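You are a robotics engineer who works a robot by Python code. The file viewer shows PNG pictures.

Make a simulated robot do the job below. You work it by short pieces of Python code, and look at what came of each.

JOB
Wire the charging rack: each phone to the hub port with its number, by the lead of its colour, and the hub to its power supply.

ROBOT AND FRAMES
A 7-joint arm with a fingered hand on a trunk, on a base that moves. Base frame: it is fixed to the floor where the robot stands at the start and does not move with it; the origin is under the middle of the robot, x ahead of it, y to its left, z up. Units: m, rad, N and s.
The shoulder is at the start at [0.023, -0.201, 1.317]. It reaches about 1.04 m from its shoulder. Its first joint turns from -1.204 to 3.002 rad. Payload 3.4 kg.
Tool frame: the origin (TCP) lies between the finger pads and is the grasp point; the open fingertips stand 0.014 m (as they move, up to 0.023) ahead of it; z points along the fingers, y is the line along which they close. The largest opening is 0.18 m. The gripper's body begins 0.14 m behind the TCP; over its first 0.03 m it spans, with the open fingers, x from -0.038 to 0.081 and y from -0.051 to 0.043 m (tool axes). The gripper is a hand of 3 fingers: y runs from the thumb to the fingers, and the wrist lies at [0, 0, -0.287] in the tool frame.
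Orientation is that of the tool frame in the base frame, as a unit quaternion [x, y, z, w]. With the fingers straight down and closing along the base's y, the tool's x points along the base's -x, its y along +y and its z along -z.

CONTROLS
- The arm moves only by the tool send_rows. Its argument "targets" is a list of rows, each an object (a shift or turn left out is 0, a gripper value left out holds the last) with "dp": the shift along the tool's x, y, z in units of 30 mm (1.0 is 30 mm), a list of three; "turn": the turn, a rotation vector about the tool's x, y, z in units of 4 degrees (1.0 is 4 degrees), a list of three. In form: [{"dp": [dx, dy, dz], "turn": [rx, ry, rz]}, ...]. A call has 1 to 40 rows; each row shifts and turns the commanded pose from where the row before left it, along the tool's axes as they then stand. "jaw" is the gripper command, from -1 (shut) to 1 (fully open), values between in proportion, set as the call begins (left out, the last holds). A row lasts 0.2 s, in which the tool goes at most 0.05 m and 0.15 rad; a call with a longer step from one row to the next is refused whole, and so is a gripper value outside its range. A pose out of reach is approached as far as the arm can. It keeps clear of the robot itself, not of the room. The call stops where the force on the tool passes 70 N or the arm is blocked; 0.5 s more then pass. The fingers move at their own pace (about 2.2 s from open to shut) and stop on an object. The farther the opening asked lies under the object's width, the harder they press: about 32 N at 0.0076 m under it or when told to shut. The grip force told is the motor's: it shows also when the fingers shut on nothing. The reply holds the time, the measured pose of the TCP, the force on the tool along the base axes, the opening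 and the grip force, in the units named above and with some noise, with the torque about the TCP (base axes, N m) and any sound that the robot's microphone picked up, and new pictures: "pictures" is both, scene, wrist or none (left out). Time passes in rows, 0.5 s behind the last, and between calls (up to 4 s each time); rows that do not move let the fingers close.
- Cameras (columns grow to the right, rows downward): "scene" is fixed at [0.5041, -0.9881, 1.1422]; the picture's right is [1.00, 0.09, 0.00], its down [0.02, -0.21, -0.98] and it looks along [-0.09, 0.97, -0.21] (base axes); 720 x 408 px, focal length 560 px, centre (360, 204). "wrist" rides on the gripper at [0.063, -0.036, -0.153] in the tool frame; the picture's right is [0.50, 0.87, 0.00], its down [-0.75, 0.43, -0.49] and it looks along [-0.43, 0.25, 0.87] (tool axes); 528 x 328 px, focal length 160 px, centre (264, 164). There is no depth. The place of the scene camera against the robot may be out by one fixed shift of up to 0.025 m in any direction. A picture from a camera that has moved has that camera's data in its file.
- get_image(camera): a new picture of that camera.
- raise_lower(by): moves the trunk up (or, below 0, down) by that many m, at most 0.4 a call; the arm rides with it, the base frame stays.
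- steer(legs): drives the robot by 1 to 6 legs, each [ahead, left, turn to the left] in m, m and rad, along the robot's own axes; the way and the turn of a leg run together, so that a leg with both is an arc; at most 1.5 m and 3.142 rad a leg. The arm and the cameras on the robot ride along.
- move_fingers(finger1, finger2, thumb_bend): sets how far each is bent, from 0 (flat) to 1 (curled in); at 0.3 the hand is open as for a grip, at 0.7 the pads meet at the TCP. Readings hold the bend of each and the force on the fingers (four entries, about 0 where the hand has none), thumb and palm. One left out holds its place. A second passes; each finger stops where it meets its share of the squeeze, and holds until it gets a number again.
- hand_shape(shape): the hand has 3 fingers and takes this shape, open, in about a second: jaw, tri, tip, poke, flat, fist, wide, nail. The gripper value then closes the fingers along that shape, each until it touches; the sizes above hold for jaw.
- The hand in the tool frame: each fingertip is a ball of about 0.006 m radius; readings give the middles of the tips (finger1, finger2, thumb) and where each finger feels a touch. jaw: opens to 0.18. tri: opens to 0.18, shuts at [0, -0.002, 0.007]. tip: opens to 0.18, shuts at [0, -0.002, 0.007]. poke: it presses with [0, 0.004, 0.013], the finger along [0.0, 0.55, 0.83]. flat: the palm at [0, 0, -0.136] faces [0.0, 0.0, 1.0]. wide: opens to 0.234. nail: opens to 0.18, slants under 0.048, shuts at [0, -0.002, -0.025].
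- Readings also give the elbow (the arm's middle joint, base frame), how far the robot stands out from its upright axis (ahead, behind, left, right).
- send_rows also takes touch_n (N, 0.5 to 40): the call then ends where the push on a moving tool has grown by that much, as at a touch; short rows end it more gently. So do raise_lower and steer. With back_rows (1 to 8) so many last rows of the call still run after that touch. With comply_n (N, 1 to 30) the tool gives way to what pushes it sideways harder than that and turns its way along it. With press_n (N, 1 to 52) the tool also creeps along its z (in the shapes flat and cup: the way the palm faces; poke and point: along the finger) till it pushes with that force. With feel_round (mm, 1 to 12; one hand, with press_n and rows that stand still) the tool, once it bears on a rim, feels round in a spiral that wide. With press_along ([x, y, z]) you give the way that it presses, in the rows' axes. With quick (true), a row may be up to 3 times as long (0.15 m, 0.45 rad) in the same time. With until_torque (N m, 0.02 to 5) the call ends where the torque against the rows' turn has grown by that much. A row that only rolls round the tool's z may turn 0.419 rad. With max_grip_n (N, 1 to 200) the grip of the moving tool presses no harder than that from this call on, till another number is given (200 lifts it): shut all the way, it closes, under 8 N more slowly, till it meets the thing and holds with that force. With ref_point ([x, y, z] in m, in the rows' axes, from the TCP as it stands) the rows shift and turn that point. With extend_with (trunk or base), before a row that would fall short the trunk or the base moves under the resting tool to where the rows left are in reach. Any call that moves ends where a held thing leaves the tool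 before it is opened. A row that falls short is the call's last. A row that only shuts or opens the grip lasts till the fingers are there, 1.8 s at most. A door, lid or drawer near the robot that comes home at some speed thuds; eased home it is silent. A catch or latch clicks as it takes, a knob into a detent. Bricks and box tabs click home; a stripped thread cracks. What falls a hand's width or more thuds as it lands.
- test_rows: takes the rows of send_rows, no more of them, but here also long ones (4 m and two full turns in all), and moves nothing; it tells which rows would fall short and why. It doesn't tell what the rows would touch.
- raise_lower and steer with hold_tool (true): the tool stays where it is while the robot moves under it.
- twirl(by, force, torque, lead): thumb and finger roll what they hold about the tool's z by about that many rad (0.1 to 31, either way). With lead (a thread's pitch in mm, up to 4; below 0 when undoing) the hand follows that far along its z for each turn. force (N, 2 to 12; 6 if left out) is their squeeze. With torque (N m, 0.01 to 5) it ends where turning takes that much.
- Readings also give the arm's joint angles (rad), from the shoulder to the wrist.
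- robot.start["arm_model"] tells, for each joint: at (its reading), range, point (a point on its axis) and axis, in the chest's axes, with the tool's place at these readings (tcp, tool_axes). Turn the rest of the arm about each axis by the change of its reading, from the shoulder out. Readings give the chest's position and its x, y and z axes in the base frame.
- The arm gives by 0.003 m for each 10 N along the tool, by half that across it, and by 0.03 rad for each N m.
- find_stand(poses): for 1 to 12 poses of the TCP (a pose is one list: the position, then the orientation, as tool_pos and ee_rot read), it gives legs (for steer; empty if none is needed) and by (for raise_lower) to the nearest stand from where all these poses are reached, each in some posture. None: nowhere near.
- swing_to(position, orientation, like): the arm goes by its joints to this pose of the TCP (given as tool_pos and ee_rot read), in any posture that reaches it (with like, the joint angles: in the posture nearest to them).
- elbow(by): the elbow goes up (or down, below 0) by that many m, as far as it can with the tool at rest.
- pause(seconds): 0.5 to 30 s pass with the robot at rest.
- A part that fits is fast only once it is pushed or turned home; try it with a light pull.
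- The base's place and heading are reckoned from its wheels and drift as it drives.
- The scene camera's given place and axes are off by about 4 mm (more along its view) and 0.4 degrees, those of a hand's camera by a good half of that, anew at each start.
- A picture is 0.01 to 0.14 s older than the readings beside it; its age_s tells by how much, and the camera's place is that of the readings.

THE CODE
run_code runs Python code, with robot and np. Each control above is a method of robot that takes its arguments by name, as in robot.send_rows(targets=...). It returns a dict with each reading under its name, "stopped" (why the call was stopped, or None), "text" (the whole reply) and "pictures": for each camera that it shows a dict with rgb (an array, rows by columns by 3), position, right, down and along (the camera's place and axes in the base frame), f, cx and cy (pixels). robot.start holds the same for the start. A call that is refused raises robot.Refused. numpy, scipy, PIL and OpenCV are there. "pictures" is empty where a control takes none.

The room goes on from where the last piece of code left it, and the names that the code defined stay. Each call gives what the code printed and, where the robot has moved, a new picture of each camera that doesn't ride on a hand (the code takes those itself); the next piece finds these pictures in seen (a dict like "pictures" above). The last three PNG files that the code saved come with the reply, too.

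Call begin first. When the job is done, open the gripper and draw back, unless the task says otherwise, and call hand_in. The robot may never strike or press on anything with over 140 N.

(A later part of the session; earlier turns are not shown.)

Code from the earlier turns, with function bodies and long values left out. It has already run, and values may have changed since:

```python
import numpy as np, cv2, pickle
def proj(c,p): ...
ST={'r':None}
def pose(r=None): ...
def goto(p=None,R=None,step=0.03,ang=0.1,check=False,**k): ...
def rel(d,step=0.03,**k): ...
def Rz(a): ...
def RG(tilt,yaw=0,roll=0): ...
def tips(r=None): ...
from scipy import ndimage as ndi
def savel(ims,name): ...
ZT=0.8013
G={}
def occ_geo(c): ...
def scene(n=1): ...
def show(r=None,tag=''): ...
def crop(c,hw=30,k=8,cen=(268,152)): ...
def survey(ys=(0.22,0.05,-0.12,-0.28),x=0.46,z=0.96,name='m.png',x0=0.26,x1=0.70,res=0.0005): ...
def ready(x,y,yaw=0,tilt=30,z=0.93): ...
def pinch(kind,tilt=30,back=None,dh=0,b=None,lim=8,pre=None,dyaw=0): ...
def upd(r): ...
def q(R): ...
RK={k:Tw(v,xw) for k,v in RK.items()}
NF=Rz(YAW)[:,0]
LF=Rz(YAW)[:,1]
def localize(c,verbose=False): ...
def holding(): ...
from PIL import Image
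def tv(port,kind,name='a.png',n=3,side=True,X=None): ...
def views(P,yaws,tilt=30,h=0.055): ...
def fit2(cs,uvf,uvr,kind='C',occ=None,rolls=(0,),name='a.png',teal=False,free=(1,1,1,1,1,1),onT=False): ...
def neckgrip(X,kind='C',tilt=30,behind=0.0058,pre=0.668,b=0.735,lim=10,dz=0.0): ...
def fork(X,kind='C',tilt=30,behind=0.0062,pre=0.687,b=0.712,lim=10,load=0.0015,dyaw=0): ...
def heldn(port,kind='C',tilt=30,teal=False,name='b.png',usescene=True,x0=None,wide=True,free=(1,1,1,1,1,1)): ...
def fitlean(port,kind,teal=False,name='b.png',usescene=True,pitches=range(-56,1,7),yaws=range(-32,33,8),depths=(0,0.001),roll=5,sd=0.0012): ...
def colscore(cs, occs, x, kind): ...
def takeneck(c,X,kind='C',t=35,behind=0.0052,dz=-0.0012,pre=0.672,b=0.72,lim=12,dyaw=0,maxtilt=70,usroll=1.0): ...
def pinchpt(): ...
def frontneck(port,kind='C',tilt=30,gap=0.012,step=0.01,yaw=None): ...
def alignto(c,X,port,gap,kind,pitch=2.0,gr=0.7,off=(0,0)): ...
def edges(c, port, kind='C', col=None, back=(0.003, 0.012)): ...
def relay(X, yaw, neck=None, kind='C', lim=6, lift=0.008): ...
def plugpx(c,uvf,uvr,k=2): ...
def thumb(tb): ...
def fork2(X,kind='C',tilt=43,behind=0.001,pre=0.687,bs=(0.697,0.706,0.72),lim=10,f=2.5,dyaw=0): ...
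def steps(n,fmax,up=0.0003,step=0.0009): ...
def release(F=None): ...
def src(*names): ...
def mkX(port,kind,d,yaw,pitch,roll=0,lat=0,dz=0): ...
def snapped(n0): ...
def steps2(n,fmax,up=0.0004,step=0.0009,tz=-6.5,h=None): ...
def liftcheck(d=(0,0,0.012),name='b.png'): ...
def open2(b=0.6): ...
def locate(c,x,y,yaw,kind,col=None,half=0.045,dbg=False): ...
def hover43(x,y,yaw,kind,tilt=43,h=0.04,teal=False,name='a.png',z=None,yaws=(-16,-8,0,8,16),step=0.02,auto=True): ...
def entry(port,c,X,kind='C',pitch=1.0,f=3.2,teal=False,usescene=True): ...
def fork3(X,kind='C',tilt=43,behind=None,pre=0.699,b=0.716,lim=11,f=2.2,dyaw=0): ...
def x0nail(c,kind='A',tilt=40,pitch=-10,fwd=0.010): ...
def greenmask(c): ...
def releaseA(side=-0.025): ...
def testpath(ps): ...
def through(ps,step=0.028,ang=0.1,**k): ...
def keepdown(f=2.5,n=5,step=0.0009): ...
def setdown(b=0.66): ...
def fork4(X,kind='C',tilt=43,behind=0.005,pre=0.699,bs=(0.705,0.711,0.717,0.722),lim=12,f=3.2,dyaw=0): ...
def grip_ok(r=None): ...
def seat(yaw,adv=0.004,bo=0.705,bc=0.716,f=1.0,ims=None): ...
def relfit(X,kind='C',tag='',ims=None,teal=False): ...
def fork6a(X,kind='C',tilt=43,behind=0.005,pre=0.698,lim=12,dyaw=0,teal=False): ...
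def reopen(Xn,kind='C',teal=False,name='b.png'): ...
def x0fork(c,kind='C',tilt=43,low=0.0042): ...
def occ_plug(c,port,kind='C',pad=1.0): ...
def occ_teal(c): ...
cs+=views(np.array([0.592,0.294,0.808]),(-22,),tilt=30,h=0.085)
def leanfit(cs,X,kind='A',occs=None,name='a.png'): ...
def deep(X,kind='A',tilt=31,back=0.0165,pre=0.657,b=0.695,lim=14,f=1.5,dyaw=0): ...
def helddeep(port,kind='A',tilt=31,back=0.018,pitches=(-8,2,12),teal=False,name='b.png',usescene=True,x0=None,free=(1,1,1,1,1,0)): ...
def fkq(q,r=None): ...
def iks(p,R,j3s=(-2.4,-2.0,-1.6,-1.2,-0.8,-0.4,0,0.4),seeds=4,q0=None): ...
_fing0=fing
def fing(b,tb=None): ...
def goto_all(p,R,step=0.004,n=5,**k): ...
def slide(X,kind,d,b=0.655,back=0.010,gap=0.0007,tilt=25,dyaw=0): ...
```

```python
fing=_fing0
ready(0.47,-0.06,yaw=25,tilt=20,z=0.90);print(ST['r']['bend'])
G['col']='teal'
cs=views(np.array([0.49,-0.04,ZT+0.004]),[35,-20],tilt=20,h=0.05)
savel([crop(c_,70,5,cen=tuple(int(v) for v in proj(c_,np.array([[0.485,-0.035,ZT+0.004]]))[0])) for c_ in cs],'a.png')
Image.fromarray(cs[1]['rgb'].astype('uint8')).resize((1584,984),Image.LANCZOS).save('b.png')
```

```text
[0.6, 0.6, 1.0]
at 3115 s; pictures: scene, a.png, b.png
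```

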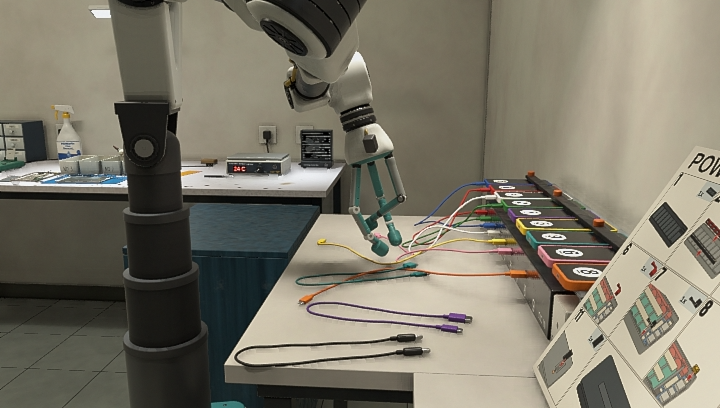

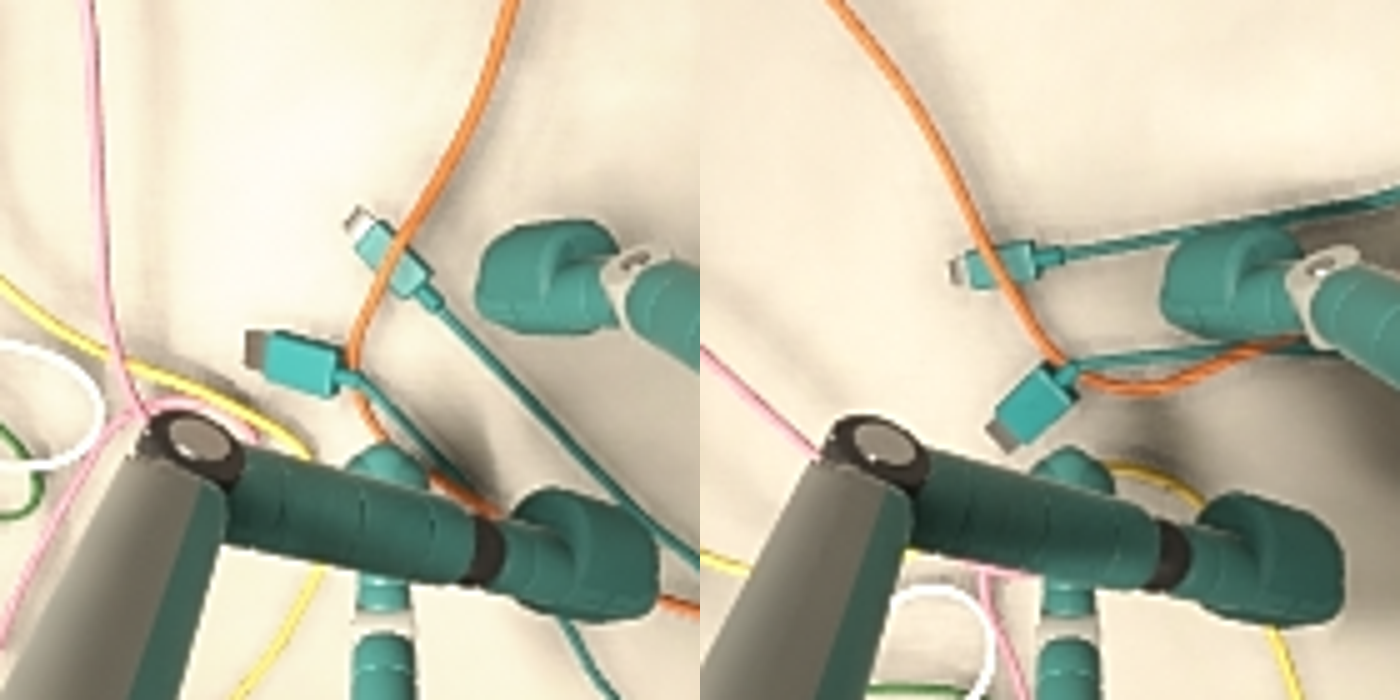

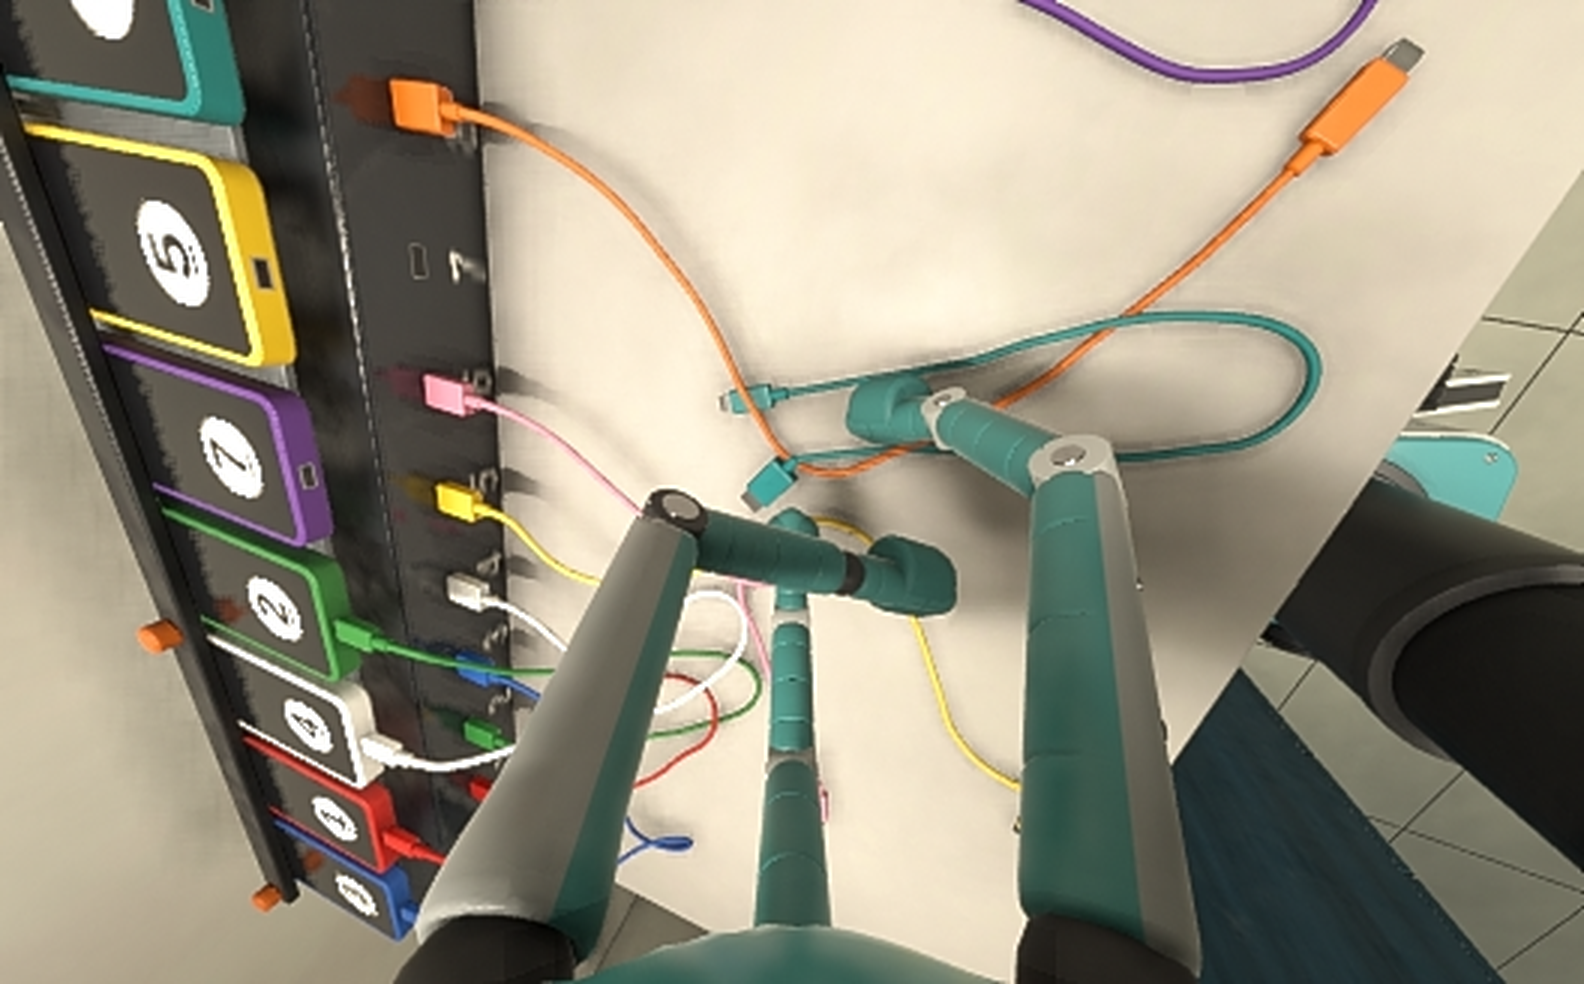

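```python
FSP=[((0,0,0),0.0078),((0.005,0.0015,-0.001),0.0105),((0.010,0.004,-0.005),0.012),((0.015,0.007,-0.011),0.0115),((0.021,0.011,-0.021),0.008),((0.027,0.014,-0.032),0.008),((0.032,0.018,-0.045),0.008)]
def occ_geo_s(s,c,grow=0.0):
    m=np.zeros(s['rgb'].shape[:2],np.uint8)
    for i,sg in ((0,1),(1,-1)):
        for o,r_ in FSP:
            P=c['p']+c['R']@(c['tips'][i]+np.array([sg*o[0],o[1],o[2]]));u,v=proj(s,P[None])[0];d=np.linalg.norm(P-np.array(s['position']))
            cv2.circle(m,(int(round(u*16)),int(round(v*16))),int((r_+grow)*s['f']/d*16),1,-1,cv2.LINE_8,4)
    return m>0
def showmask(c,m,cen,hw=36,k=9):
    im=c['rgb'].astype(np.float32).copy();u,v=cen;a=im[v-hw:v+hw,u-hw:u+hw];mm=m[v-hw:v+hw,u-hw:u+hw]
    A=np.array(Image.fromarray(a.clip(0,255).astype('uint8')).resize((2*hw*k,2*hw*k),Image.BICUBIC));M_=np.kron(mm,np.ones((k,k)))>0
    A[M_^ndi.binary_erosion(M_)]=(255,0,0);return Image.fromarray(A)
X=hover43(0.490,-0.018,57,'A',tilt=30,teal=True)
s=scene(2);c=localize(look(2));uv=proj(s,tips()[:2].mean(0)[None])[0]
savel([showmask(s,occ_geo_s(s,c),(int(uv[0]),int(uv[1]))),showmask(c,occ_geo(c),(275,160),hw=54,k=6)],'b.png')
```

```text
blob [ 0.4874 -0.0189] 53.8 area 1.11
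plug [ 0.4935 -0.0095  0.8048 55.3299  0.      0.    ] rms 0.49 mid [ 0.487  -0.0188  0.8048] joints [1.368, 1.237, -2.169, 2.302, 0.49, -0.651, -2.334]
Traceback (most recent call last):
  File "code359", line 15, in <module>
    savel([showmask(s,occ_geo_s(s,c),(int(uv[0]),int(uv[1]))),showmask(c,occ_geo(c),(275,160),hw=54,k=6)],'b.png')
    ~~~~~^^^^^^^^^^^^^^^^^^^^^^^^^^^^^^^^^^^^^^^^^^^^^^^^^^^^^^^^^^^^^^^^^^^^^^^^^^^^^^^^^^^^^^^^^^^^^^^^^^^^^^^^^
AttributeError: 'Image' object has no attribute 'shape'. Did you mean: 'save'?
at 3120 s; pictures: scene, a.png
```

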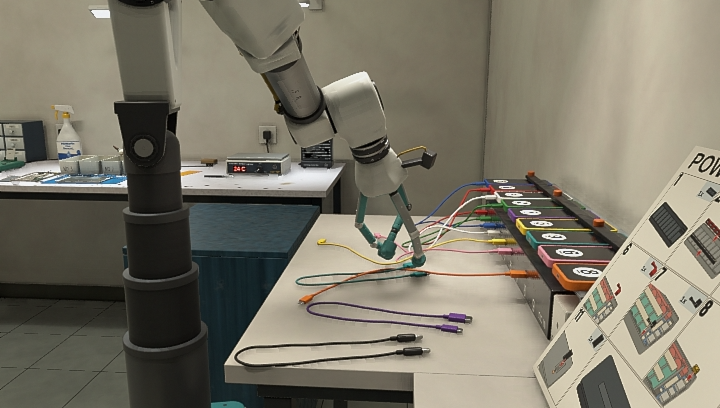

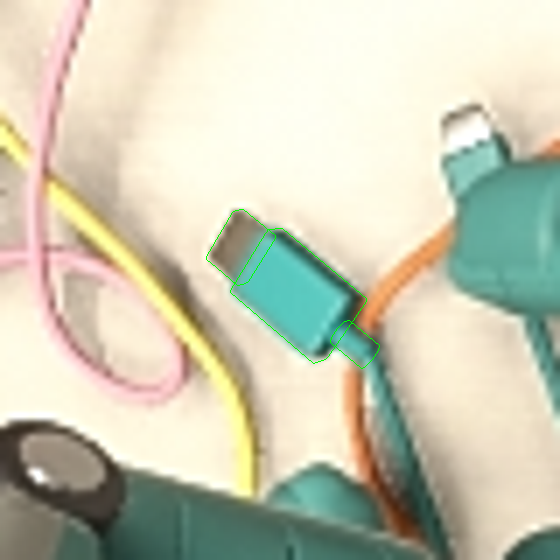

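```python
savel([np.array(showmask(s,occ_geo_s(s,c),(int(uv[0]),int(uv[1])))),np.array(showmask(c,occ_geo(c),(275,160),hw=54,k=6))],'b.png')
x0=X.copy();x0[4]=4;x0[2]=ZT+0.004
Xl=leanfit([cs[0],cs[1],c],x0,occs=[occ_geo(cs[0]),occ_geo(cs[1]),occ_geo(c)])
```

```text
[ 0.4939 -0.0097  0.8051 56.9086  4.237  -1.4635] rms 0.53 rear h 5.5
at 3120 s; pictures: b.png, a.png
```

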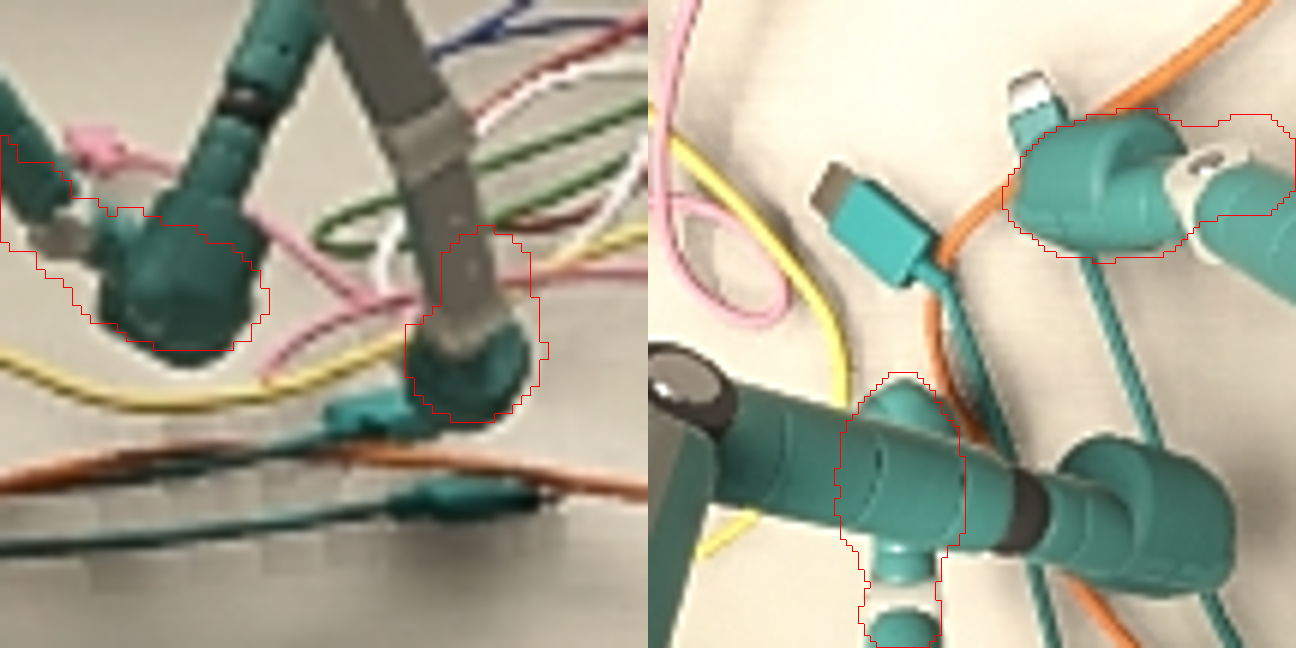

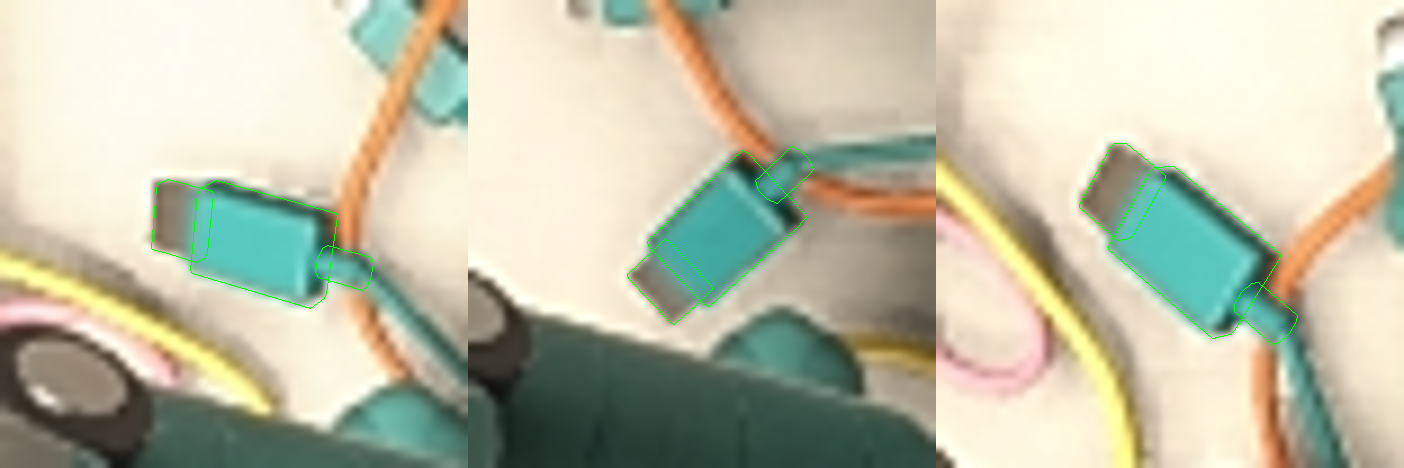

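```python
rel([0,0,0.05],step=0.015);G['col']='orange'
P=[([0.46,-0.05,0.91],RG(30,0)),([0.42,-0.10,0.90],RG(25,-70)),([0.345,-0.17,0.86],RG(25,-110)),([0.333,-0.195,0.815],RG(25,-110)),([0.31,-0.285,0.815],RG(25,-105))]
print(testpath(P))
if 'every row' in testpath(P)[1]:
    through(P[:3],step=0.02,ang=0.12)
    X=hover43(0.333,-0.195,-110,'C',tilt=25);print(ST['r']['elbow'])
```

```text
(14, 'every row is in reach\nfingertips at the last pose, as now bent (base frame): [[0.289, -0.27, 0.802], [0.338, -0.283, 0.803], [0.328, -0.224, 0.827]]')
rows 26
blob [ 0.3338 -0.1899] -110.8 area 1.30
plug [   0.3299   -0.2002    0.8042 -112.2114    0.        0.    ] rms 0.44 mid [ 0.3337 -0.1908  0.8042] joints [1.133, 0.988, -1.777, 2.41, 1.194, -1.766, 0.545]
[0.3482, -0.4027, 1.2084]
at 3130 s; pictures: scene, a.png
```

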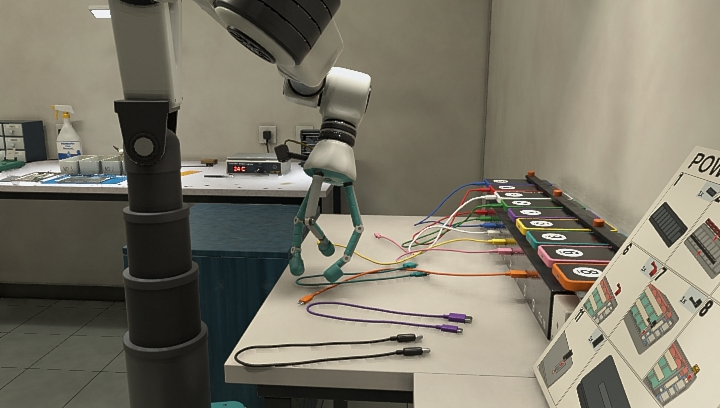

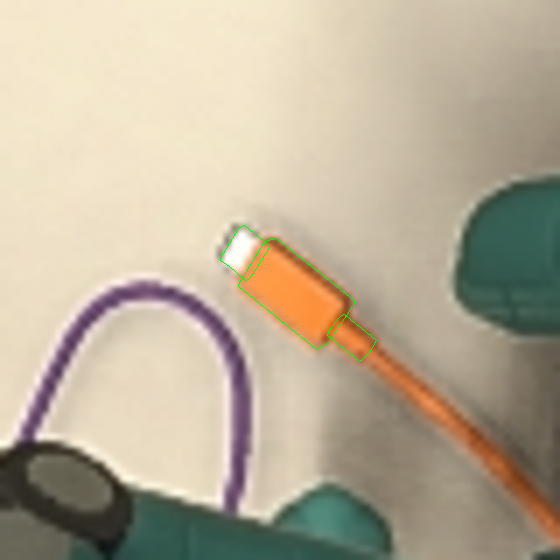

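```python
pinch('C',lim=8,back=0.0125,dyaw=14,dh=-0.0008);holding()
rel([0,0,0.012],step=0.004);show(wait(),'lift');holding()
s0=scene(1)
goto([0.316,-0.262,ZT+0.030],RG(30,-105),step=0.008,ang=0.05);show(wait(),'pulled')
s1=scene(1);savel([crop(s0,80,5,cen=(365,285)),crop(s1,80,5,cen=(365,285))],'a.png')
```

```text
err [ 0.3 -0.4  0.2]
pre F [-0.1, 0.27, 0.31] ff [0.0, 0.0] tips [ 13.    8.2   6.7 -14.4   8.    7.5] mid 336.3 -187.0 h9.3 tch [nan nan nan nan nan nan]  
closed F [-0.21, -0.01, 1.86] ff [5.1, 5.0] tips [ 9.6  3.6  7.9 -8.   3.2  8.6] mid 334.2 -190.9 h9.4 tch [ 2. -1. -8. -2. -0. -7.]  
lift F [0.57, -0.09, -0.15] ff [4.7, 4.3] tips [ 9.7  5.4  8.7 -7.2  3.7  8.6] mid 334.0 -190.0 h21.3 tch [ 3. -1. -7. -2. -0. -7.]  
pulled F [0.33, 0.1, 0.06] ff [4.5, 4.2] tips [ 9.7  5.4  8.7 -7.2  3.7  8.6] mid 313.5 -261.0 h18.9 tch [ 2. -1. -8. -2. -0. -6.]
at 3142 s; pictures: scene, a.png
```

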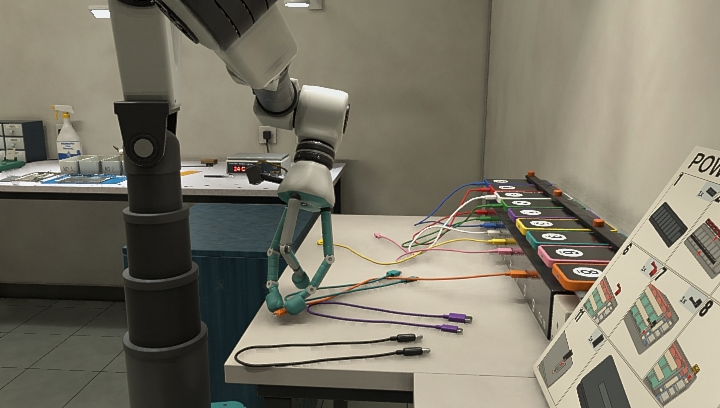

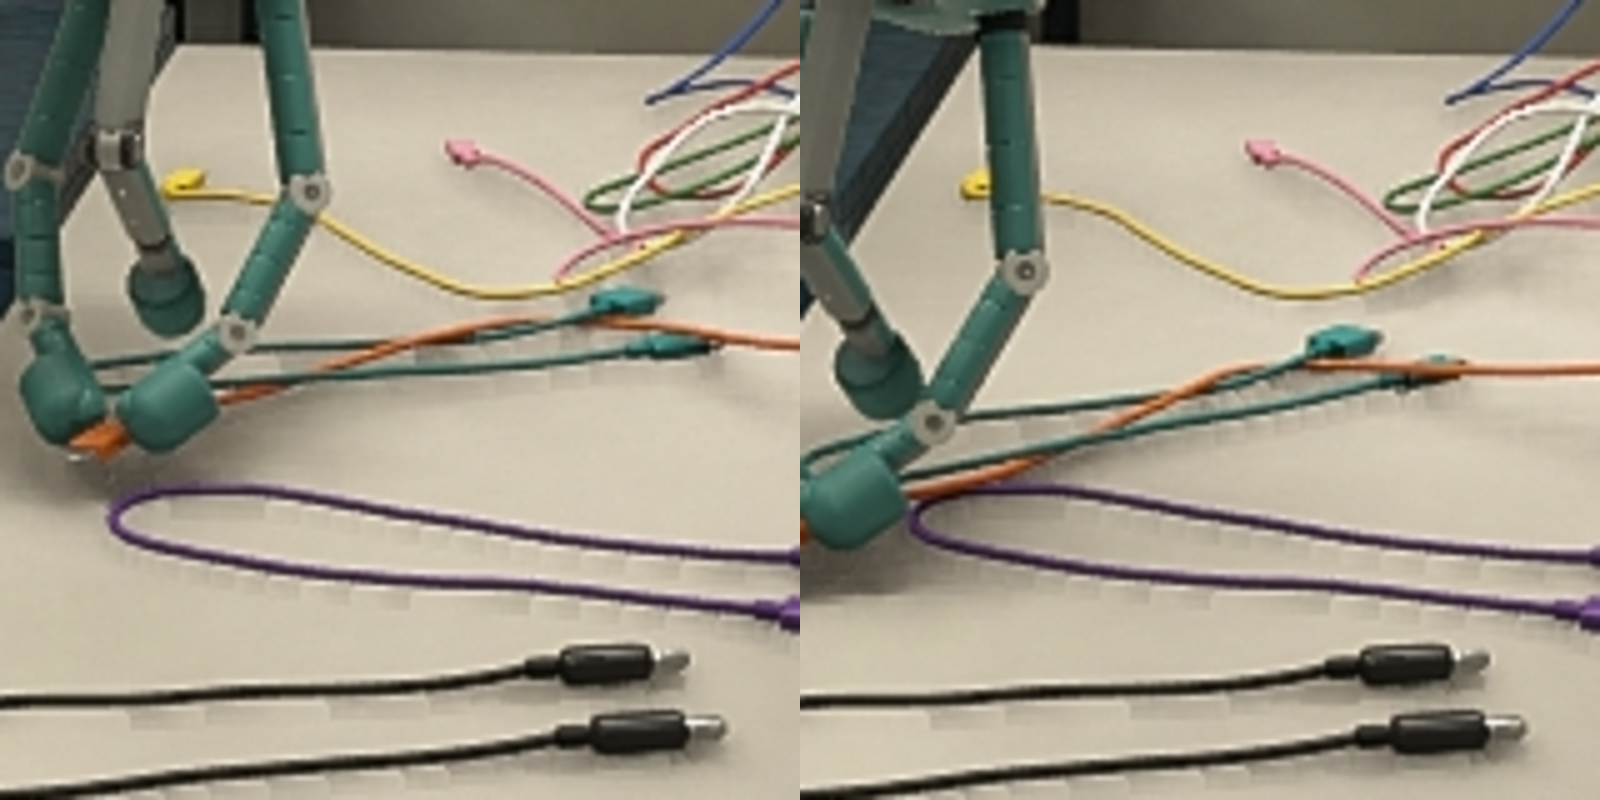

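```python
setdown();rel([0,0,0.04],step=0.012)
P=[([0.36,-0.20,0.89],RG(25,-90)),([0.44,-0.12,0.90],RG(22,-30)),([0.45,-0.10,0.87],RG(22,10))]
print(testpath(P));through(P,step=0.02,ang=0.12)
G['col']='teal'
cs=views(np.array([0.472,-0.078,ZT+0.004]),[5,55],tilt=20,h=0.05)
savel([crop(c_,70,5,cen=tuple(int(v) for v in proj(c_,np.array([[0.472,-0.078,ZT+0.004]]))[0])) for c_ in cs],'a.png')
Image.fromarray(cs[0]['rgb'].astype('uint8')).resize((1584,984),Image.LANCZOS).save('b.png')
```

```text
(10, 'would fall short: row 1, 2, 3, 4, 5, 6, 7, 8, 9, 10 (row 1: joint 4, 6 at its end (1 is at the shoulder); short by 0.038 m and 0.14 rad; another posture of the arm reaches the last pose; with extend_with the robot looks for a place from which the rows are in reach)\nfingertips at the last pose, as now bent (base frame): [[0.441, ')
rows 19
   >> out of reach, approached as far as the arm can: row 1 (row 1: joint 4, 6 at its end (1 is at the shoulder); short by 0.018 m and 0.07 rad)
Traceback (most recent call last):
  File "code363", line 3, in <module>
    print(testpath(P));through(P,step=0.02,ang=0.12)
                       ~~~~~~~^^^^^^^^^^^^^^^^^^^^^^
  File "code272", line 6, in through
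    r=send(rows[i:i+40],**k)
  File "code89", line 23, in send
    if 'out of reach' in r['text']: raise Short(r['text'][-300:])
                                    ^^^^^^^^^^^^^^^^^^^^^^^^^^^^^
Short: ut the tool's z of: [2.618, -3.316]
trunk travel left (down, up): [-0.421, 0.122]
robot x, y, heading: [-0.0047, 0.0304, 0.253]
stands out: [0.362, 0.289, 0.26, 0.622]
chest position: [0.0028, 0.0218, 1.3136]
chest axes: [[0.9685, 0.2488, -0.0112], [-0.2488, 0.9685, 0.005], [0.0121, -0.002, 0.9999]]
at 3150 s; pictures: scene
```

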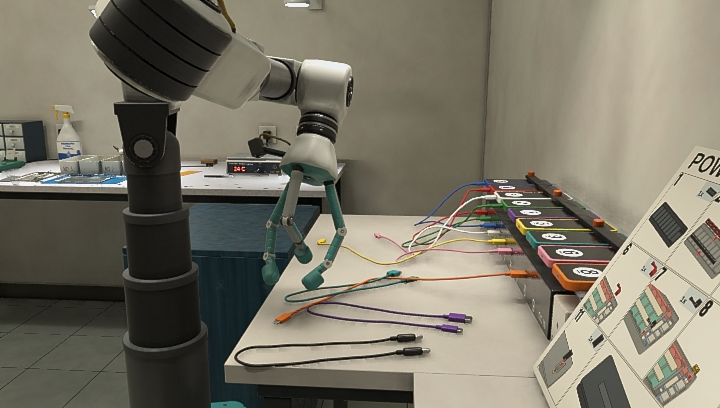

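```python
print(pose()[0],ST['r']['joint angles'],ST['r']['elbow'])
for P in ([([0.36,-0.24,0.87],RG(20,-110)),([0.45,-0.20,0.88],RG(20,-105)),([0.49,-0.15,0.89],RG(20,-50)),([0.47,-0.11,0.88],RG(20,5))],
          [([0.38,-0.25,0.87],RG(12,-110)),([0.47,-0.20,0.88],RG(12,-100)),([0.49,-0.15,0.89],RG(15,-50)),([0.47,-0.11,0.88],RG(20,5))]):
    t=testpath(P);print(t)
    if 'every row' in t[1]: through(P,step=0.02,ang=0.12);break
print(pose()[0],ST['r']['joint angles'],ST['r']['elbow'])
```

```text
[ 0.3188 -0.2613  0.8705] [0.602, 1.182, -1.251, 2.519, 1.018, -2.019, 0.269] [0.2571, -0.4658, 1.1752]
(10, 'every row is in reach\nfingertips at the last pose, as now bent (base frame): [[0.462, -0.135, 0.869], [0.457, -0.087, 0.869], [0.408, -0.116, 0.898]]')
rows 24
[ 0.471  -0.11    0.8792] [0.909, 1.197, -1.546, 2.471, 0.59, -1.393, -1.588] [0.2856, -0.464, 1.2125]
at 3155 s; pictures: scene
```

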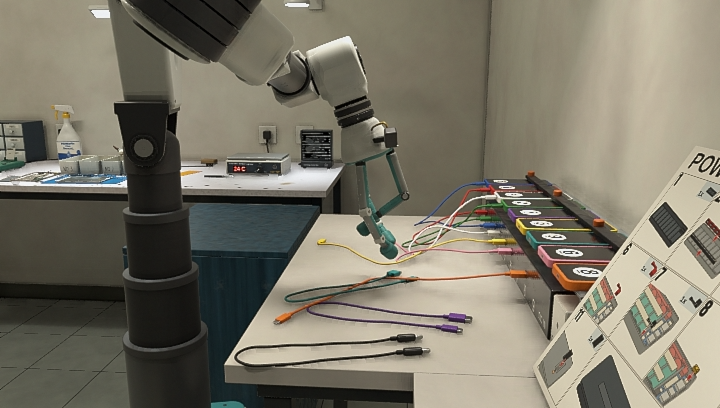

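```python
r=upd(robot.raise_lower(by=0.09,hold_tool=True));print(r['stopped'],pose()[0],r['joint angles'],r['elbow'],r['trunk travel left (down, up)'])
G['col']='teal'
cs=views(np.array([0.472,-0.078,ZT+0.004]),[5,50],tilt=20,h=0.05)
savel([crop(c_,70,5,cen=tuple(int(v) for v in proj(c_,np.array([[0.472,-0.078,ZT+0.004]]))[0])) for c_ in cs],'a.png')
Image.fromarray(cs[0]['rgb'].astype('uint8')).resize((1584,984),Image.LANCZOS).save('b.png');print(ST['r']['joint angles'],cs[1]['p']-pose()[0])
```

```text
None [ 0.4708 -0.1101  0.8789] [0.784, 1.119, -1.63, 2.281, 0.412, -1.248, -1.552] [0.2835, -0.4466, 1.2635] [-0.511, 0.032]
[0.913, 1.229, -1.742, 2.197, 0.621, -0.826, -2.459] [-0.0004  0.0004 -0.0007]
at 3161 s; pictures: scene, a.png, b.png
```

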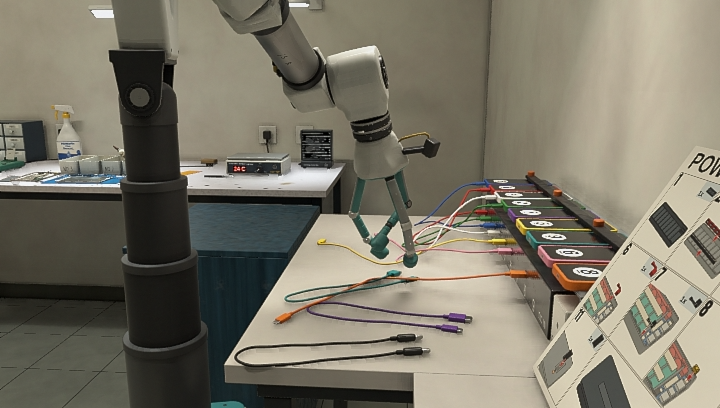

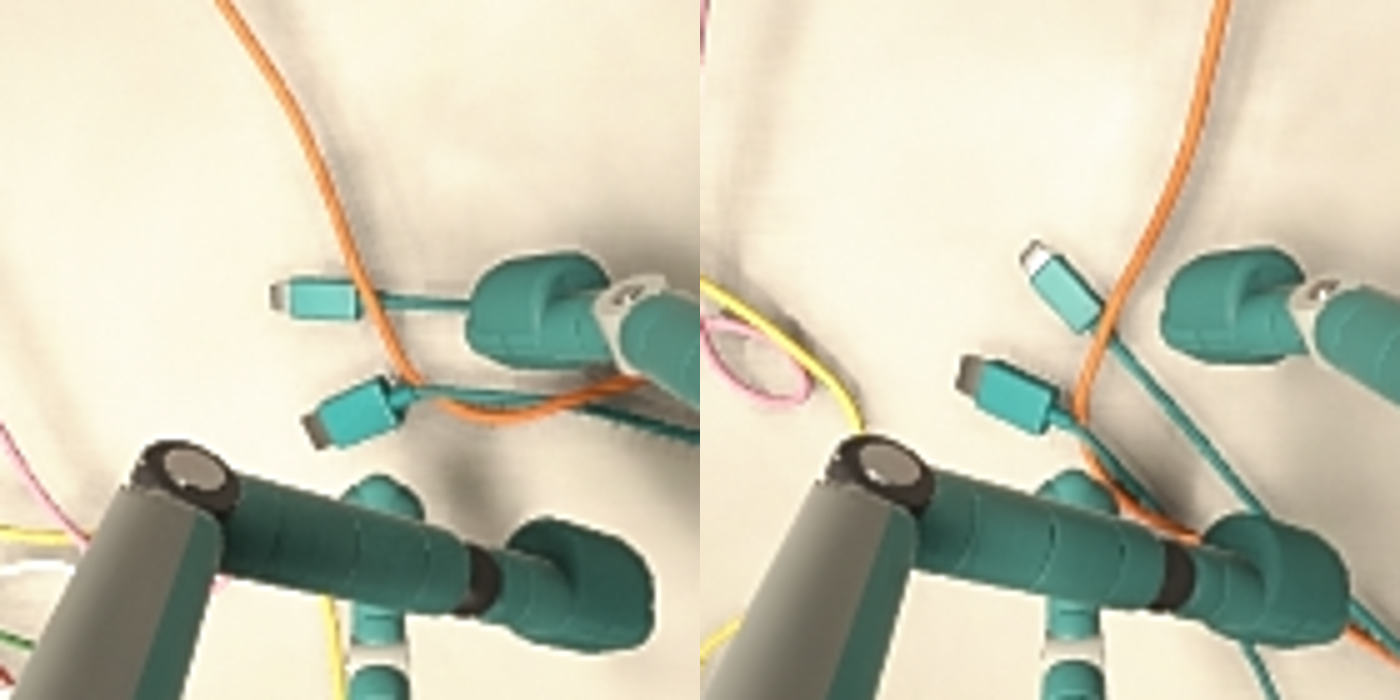

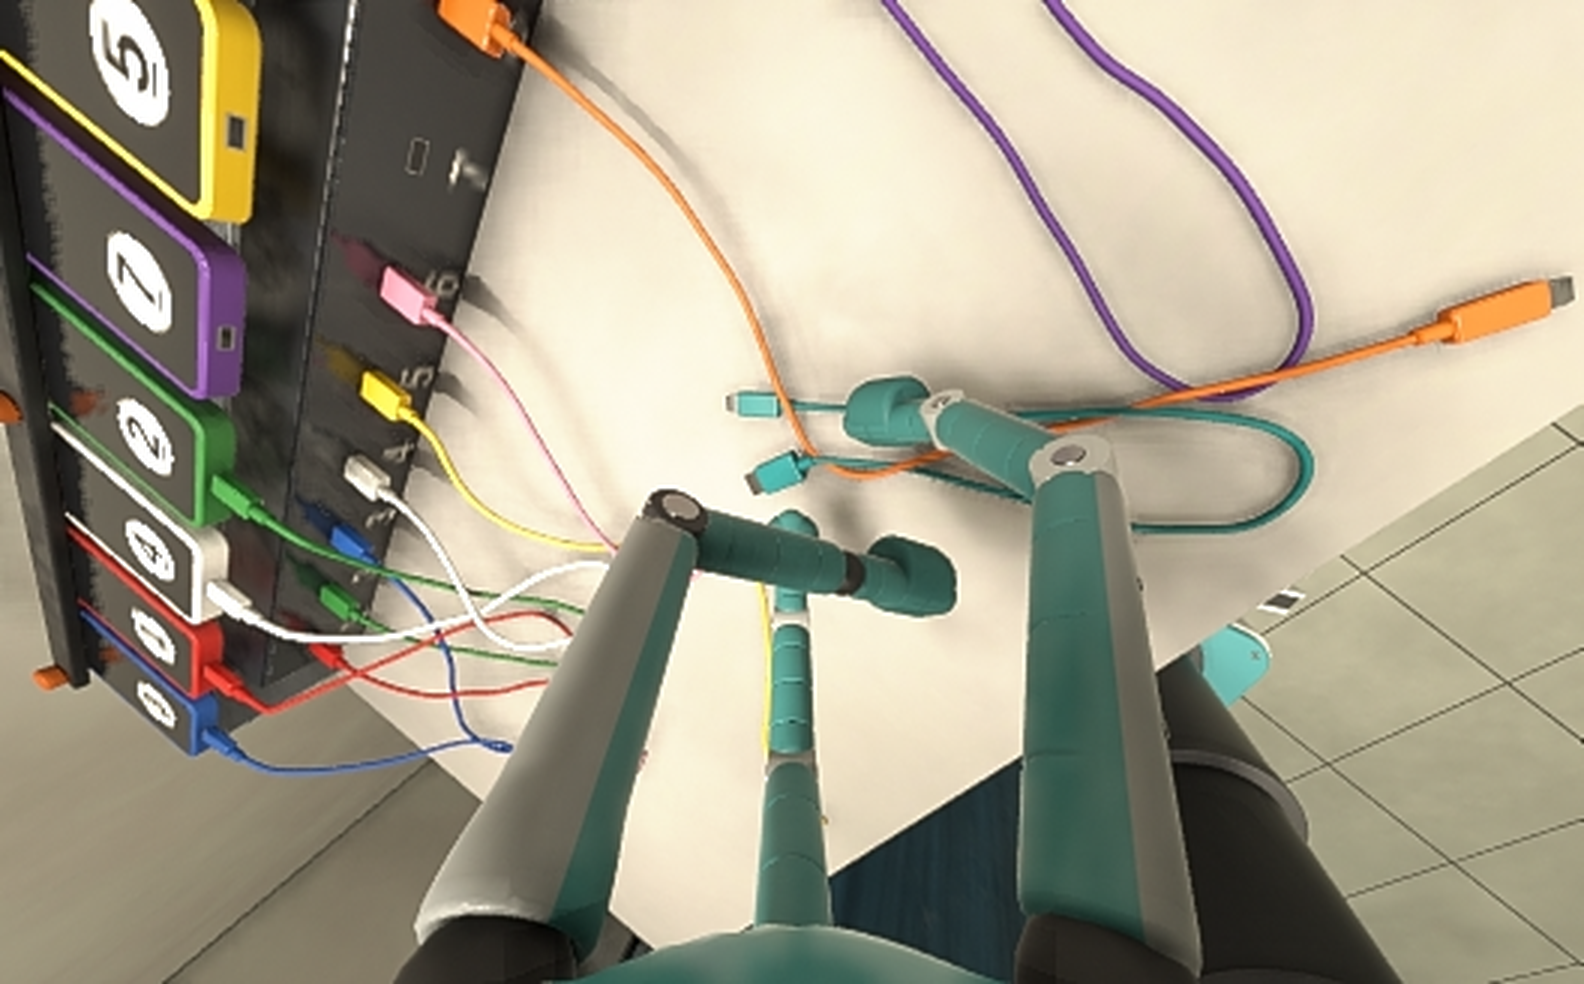

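```python
x,y,yw=locate(cs[1],0.468,-0.06,52,'A',half=0.03)
X=hover43(x,y,yw,'A',tilt=30,teal=True,auto=False);c=G['c']
x0=X.copy();x0[4]=4
cL=localize(look(2))
Xl=leanfit([cs[0],cs[1],cL],x0,occs=[occ_geo(cs[0]),occ_geo(cs[1]),occ_geo(cL)],name='b.png')
def planv(c,X,z=0.003,half=45,k=8,marks=()):
    Rp=Rz(X[3]);a=np.arange(half-15,-half-15,-1/k)/1000;b=np.arange(half,-half,-1/k)/1000;A,B=np.meshgrid(a,b,indexing='ij')
    P=X[:3]+A[...,None]*Rp[:,0]+B[...,None]*Rp[:,1];P[...,2]=ZT+z
    uv=proj(c,P.reshape(-1,3)).reshape(A.shape+(2,)).astype(np.float32)
    im=cv2.remap(c['rgb'].astype(np.float32),uv[...,0],uv[...,1],cv2.INTER_CUBIC).clip(0,255).astype('uint8').copy()
    for g in range(-50,31,10):
        for h in range(-40,41,10): cv2.circle(im,(int((half-h)*k),int((half-15-g)*k)),2,(255,0,0) if g==0 or h==0 else (0,0,0),-1)
    for g,h,r_ in marks: cv2.circle(im,(int((half-h)*k),int((half-15-g)*k)),int(r_*k),(0,0,255),1)
    return im
savel([planv(cs[1],Xl),planv(cL,Xl)],'a.png')
```

```text
blob [ 0.4601 -0.0648] 62.2 area 1.12
plug [ 0.4656 -0.0567  0.8048 61.3091  0.      0.    ] rms 0.44 mid [ 0.4602 -0.0666  0.8048] joints [0.799, 1.286, -1.77, 2.135, 0.435, -0.485, -2.592]
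no marks
[ 0.4654 -0.0557  0.8042 63.5515  5.8013 -0.4436] rms 0.54 rear h 5.1
at 3163 s; pictures: scene, b.png, a.png
```

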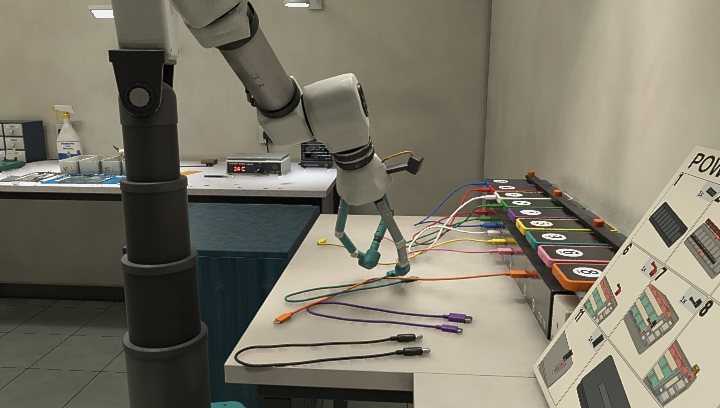

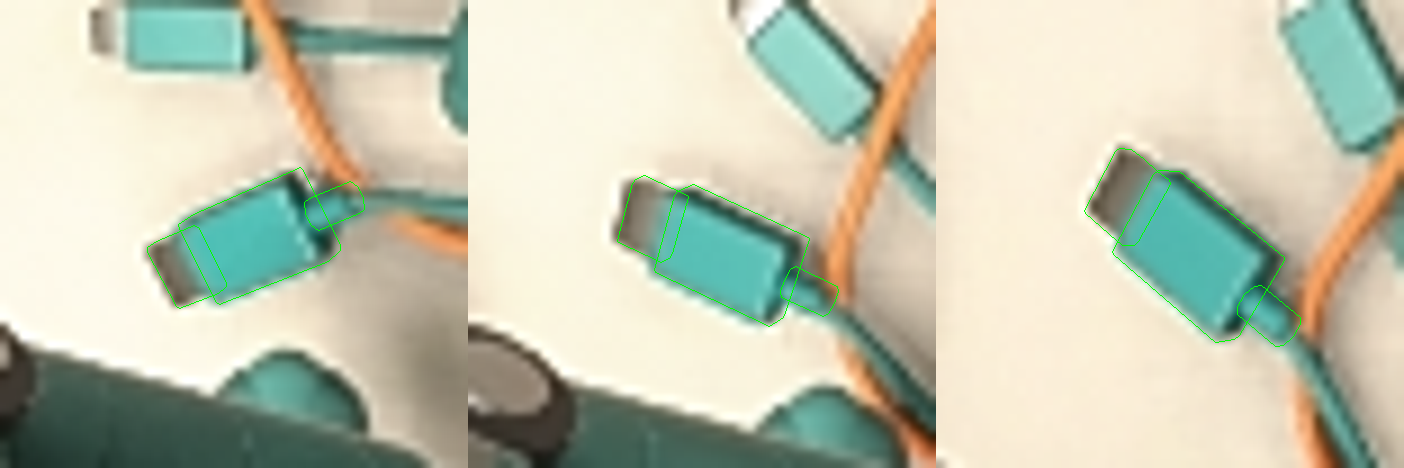

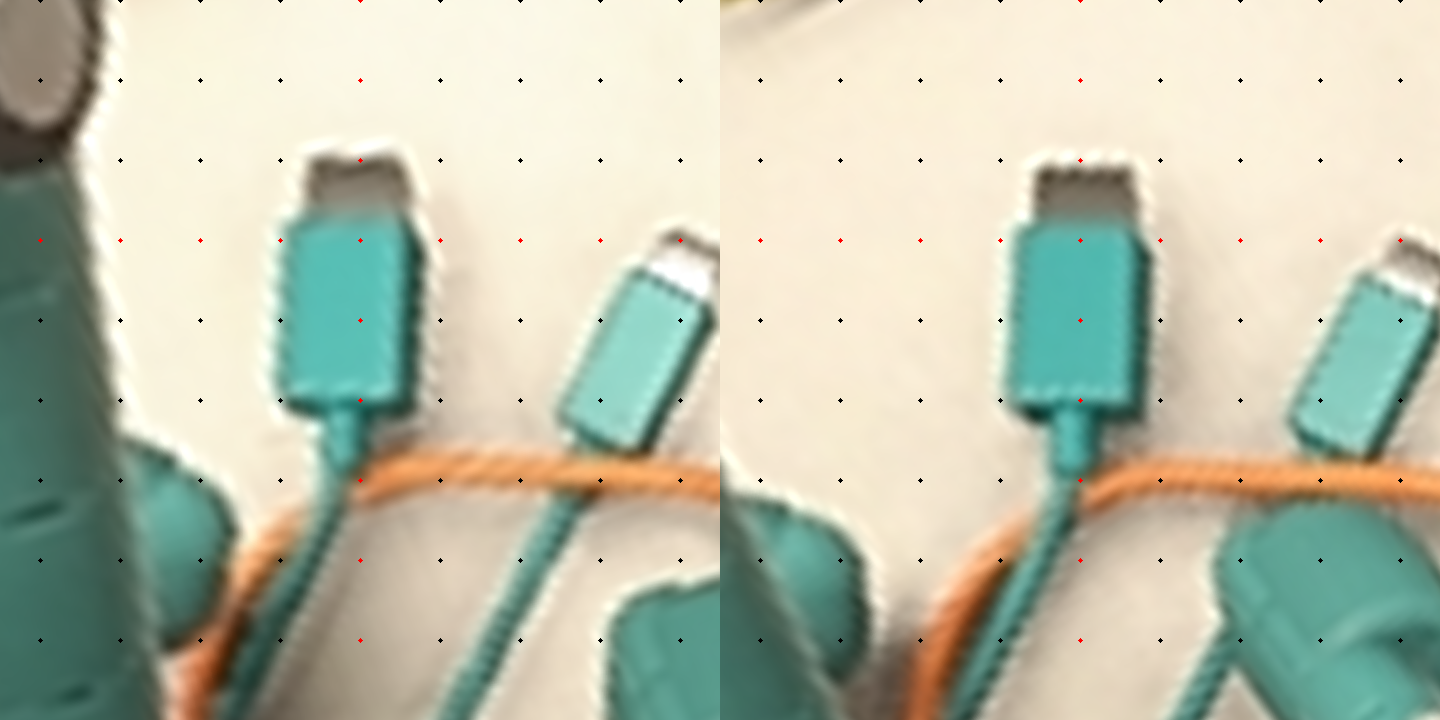

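```python
G['X']=G['X'].copy();G['X'][3]=62.5
pinch('A',tilt=30,back=0.0115,dh=-0.0018,lim=10,pre=0.663);holding()
liftcheck((0.001,0.002,0.010))
```

```text
err [0.7 0.6 1.1]
pre F [0.3, 0.05, -0.32] ff [0.3, 0.4] tips [ 14.4   7.7   7.6 -14.3   7.7   8.1] mid 459.6 -68.2 h9.9 tch [nan nan nan nan nan nan]  
closed F [-0.1, -0.38, 2.72] ff [7.0, 5.9] tips [12.6  5.2  8.2 -8.5  4.   8.3] mid 463.2 -65.1 h11.8 tch [-3.  2. -6.  3. -2. -2.]  
lift F [-0.39, 0.05, 0.11] ff [6.5, 5.3] tips [12.1  6.4  9.1 -9.4  4.6  8.2] mid 462.8 -65.2 h19.4 tch [-2.  1. -7.  2. -2. -4.]
at 3172 s; pictures: scene, b.png
```

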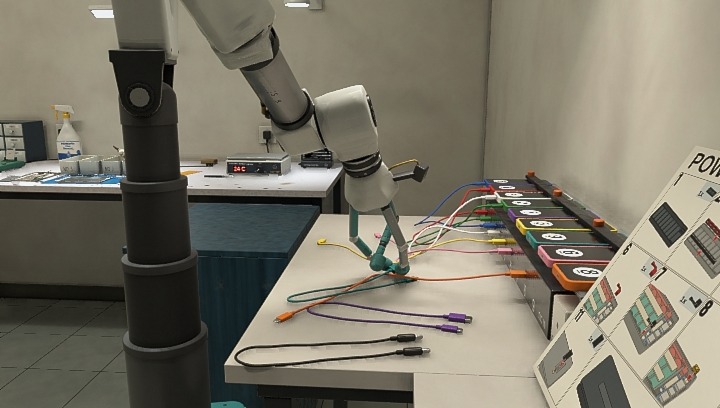

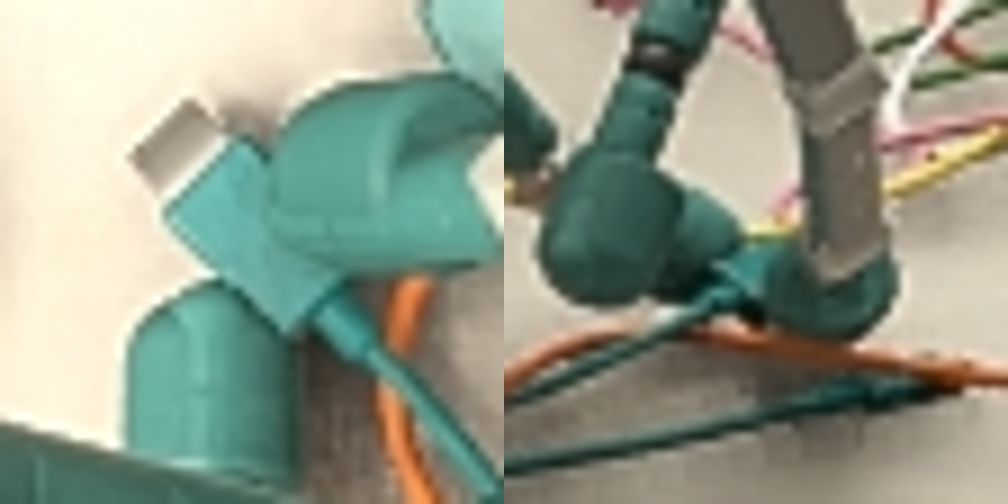

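```python
r=through([([0.48,-0.065,ZT+0.04],RG(30,48)),([0.52,-0.10,ZT+0.06],RG(30,15)),([0.555,-0.16,ZT+0.065],RG(30,-10))],step=0.014,ang=0.09)
show(wait(),'carry');s1=scene(2);c=look(1)
savel([crop(s1,100,5,cen=(400,280))],'a.png')
Image.fromarray(c['rgb'].astype('uint8')).resize((1056,656)).save('b.png')
```

```text
rows 15
carry F [0.14, -0.2, 0.12] ff [6.0, 5.2] tips [12.1  6.4  9.1 -9.4  4.6  8.2] mid 554.7 -159.9 h54.3 tch [-2.  3. -9. -1. -4. -5.]
at 3176 s; pictures: scene, a.png, b.png
```

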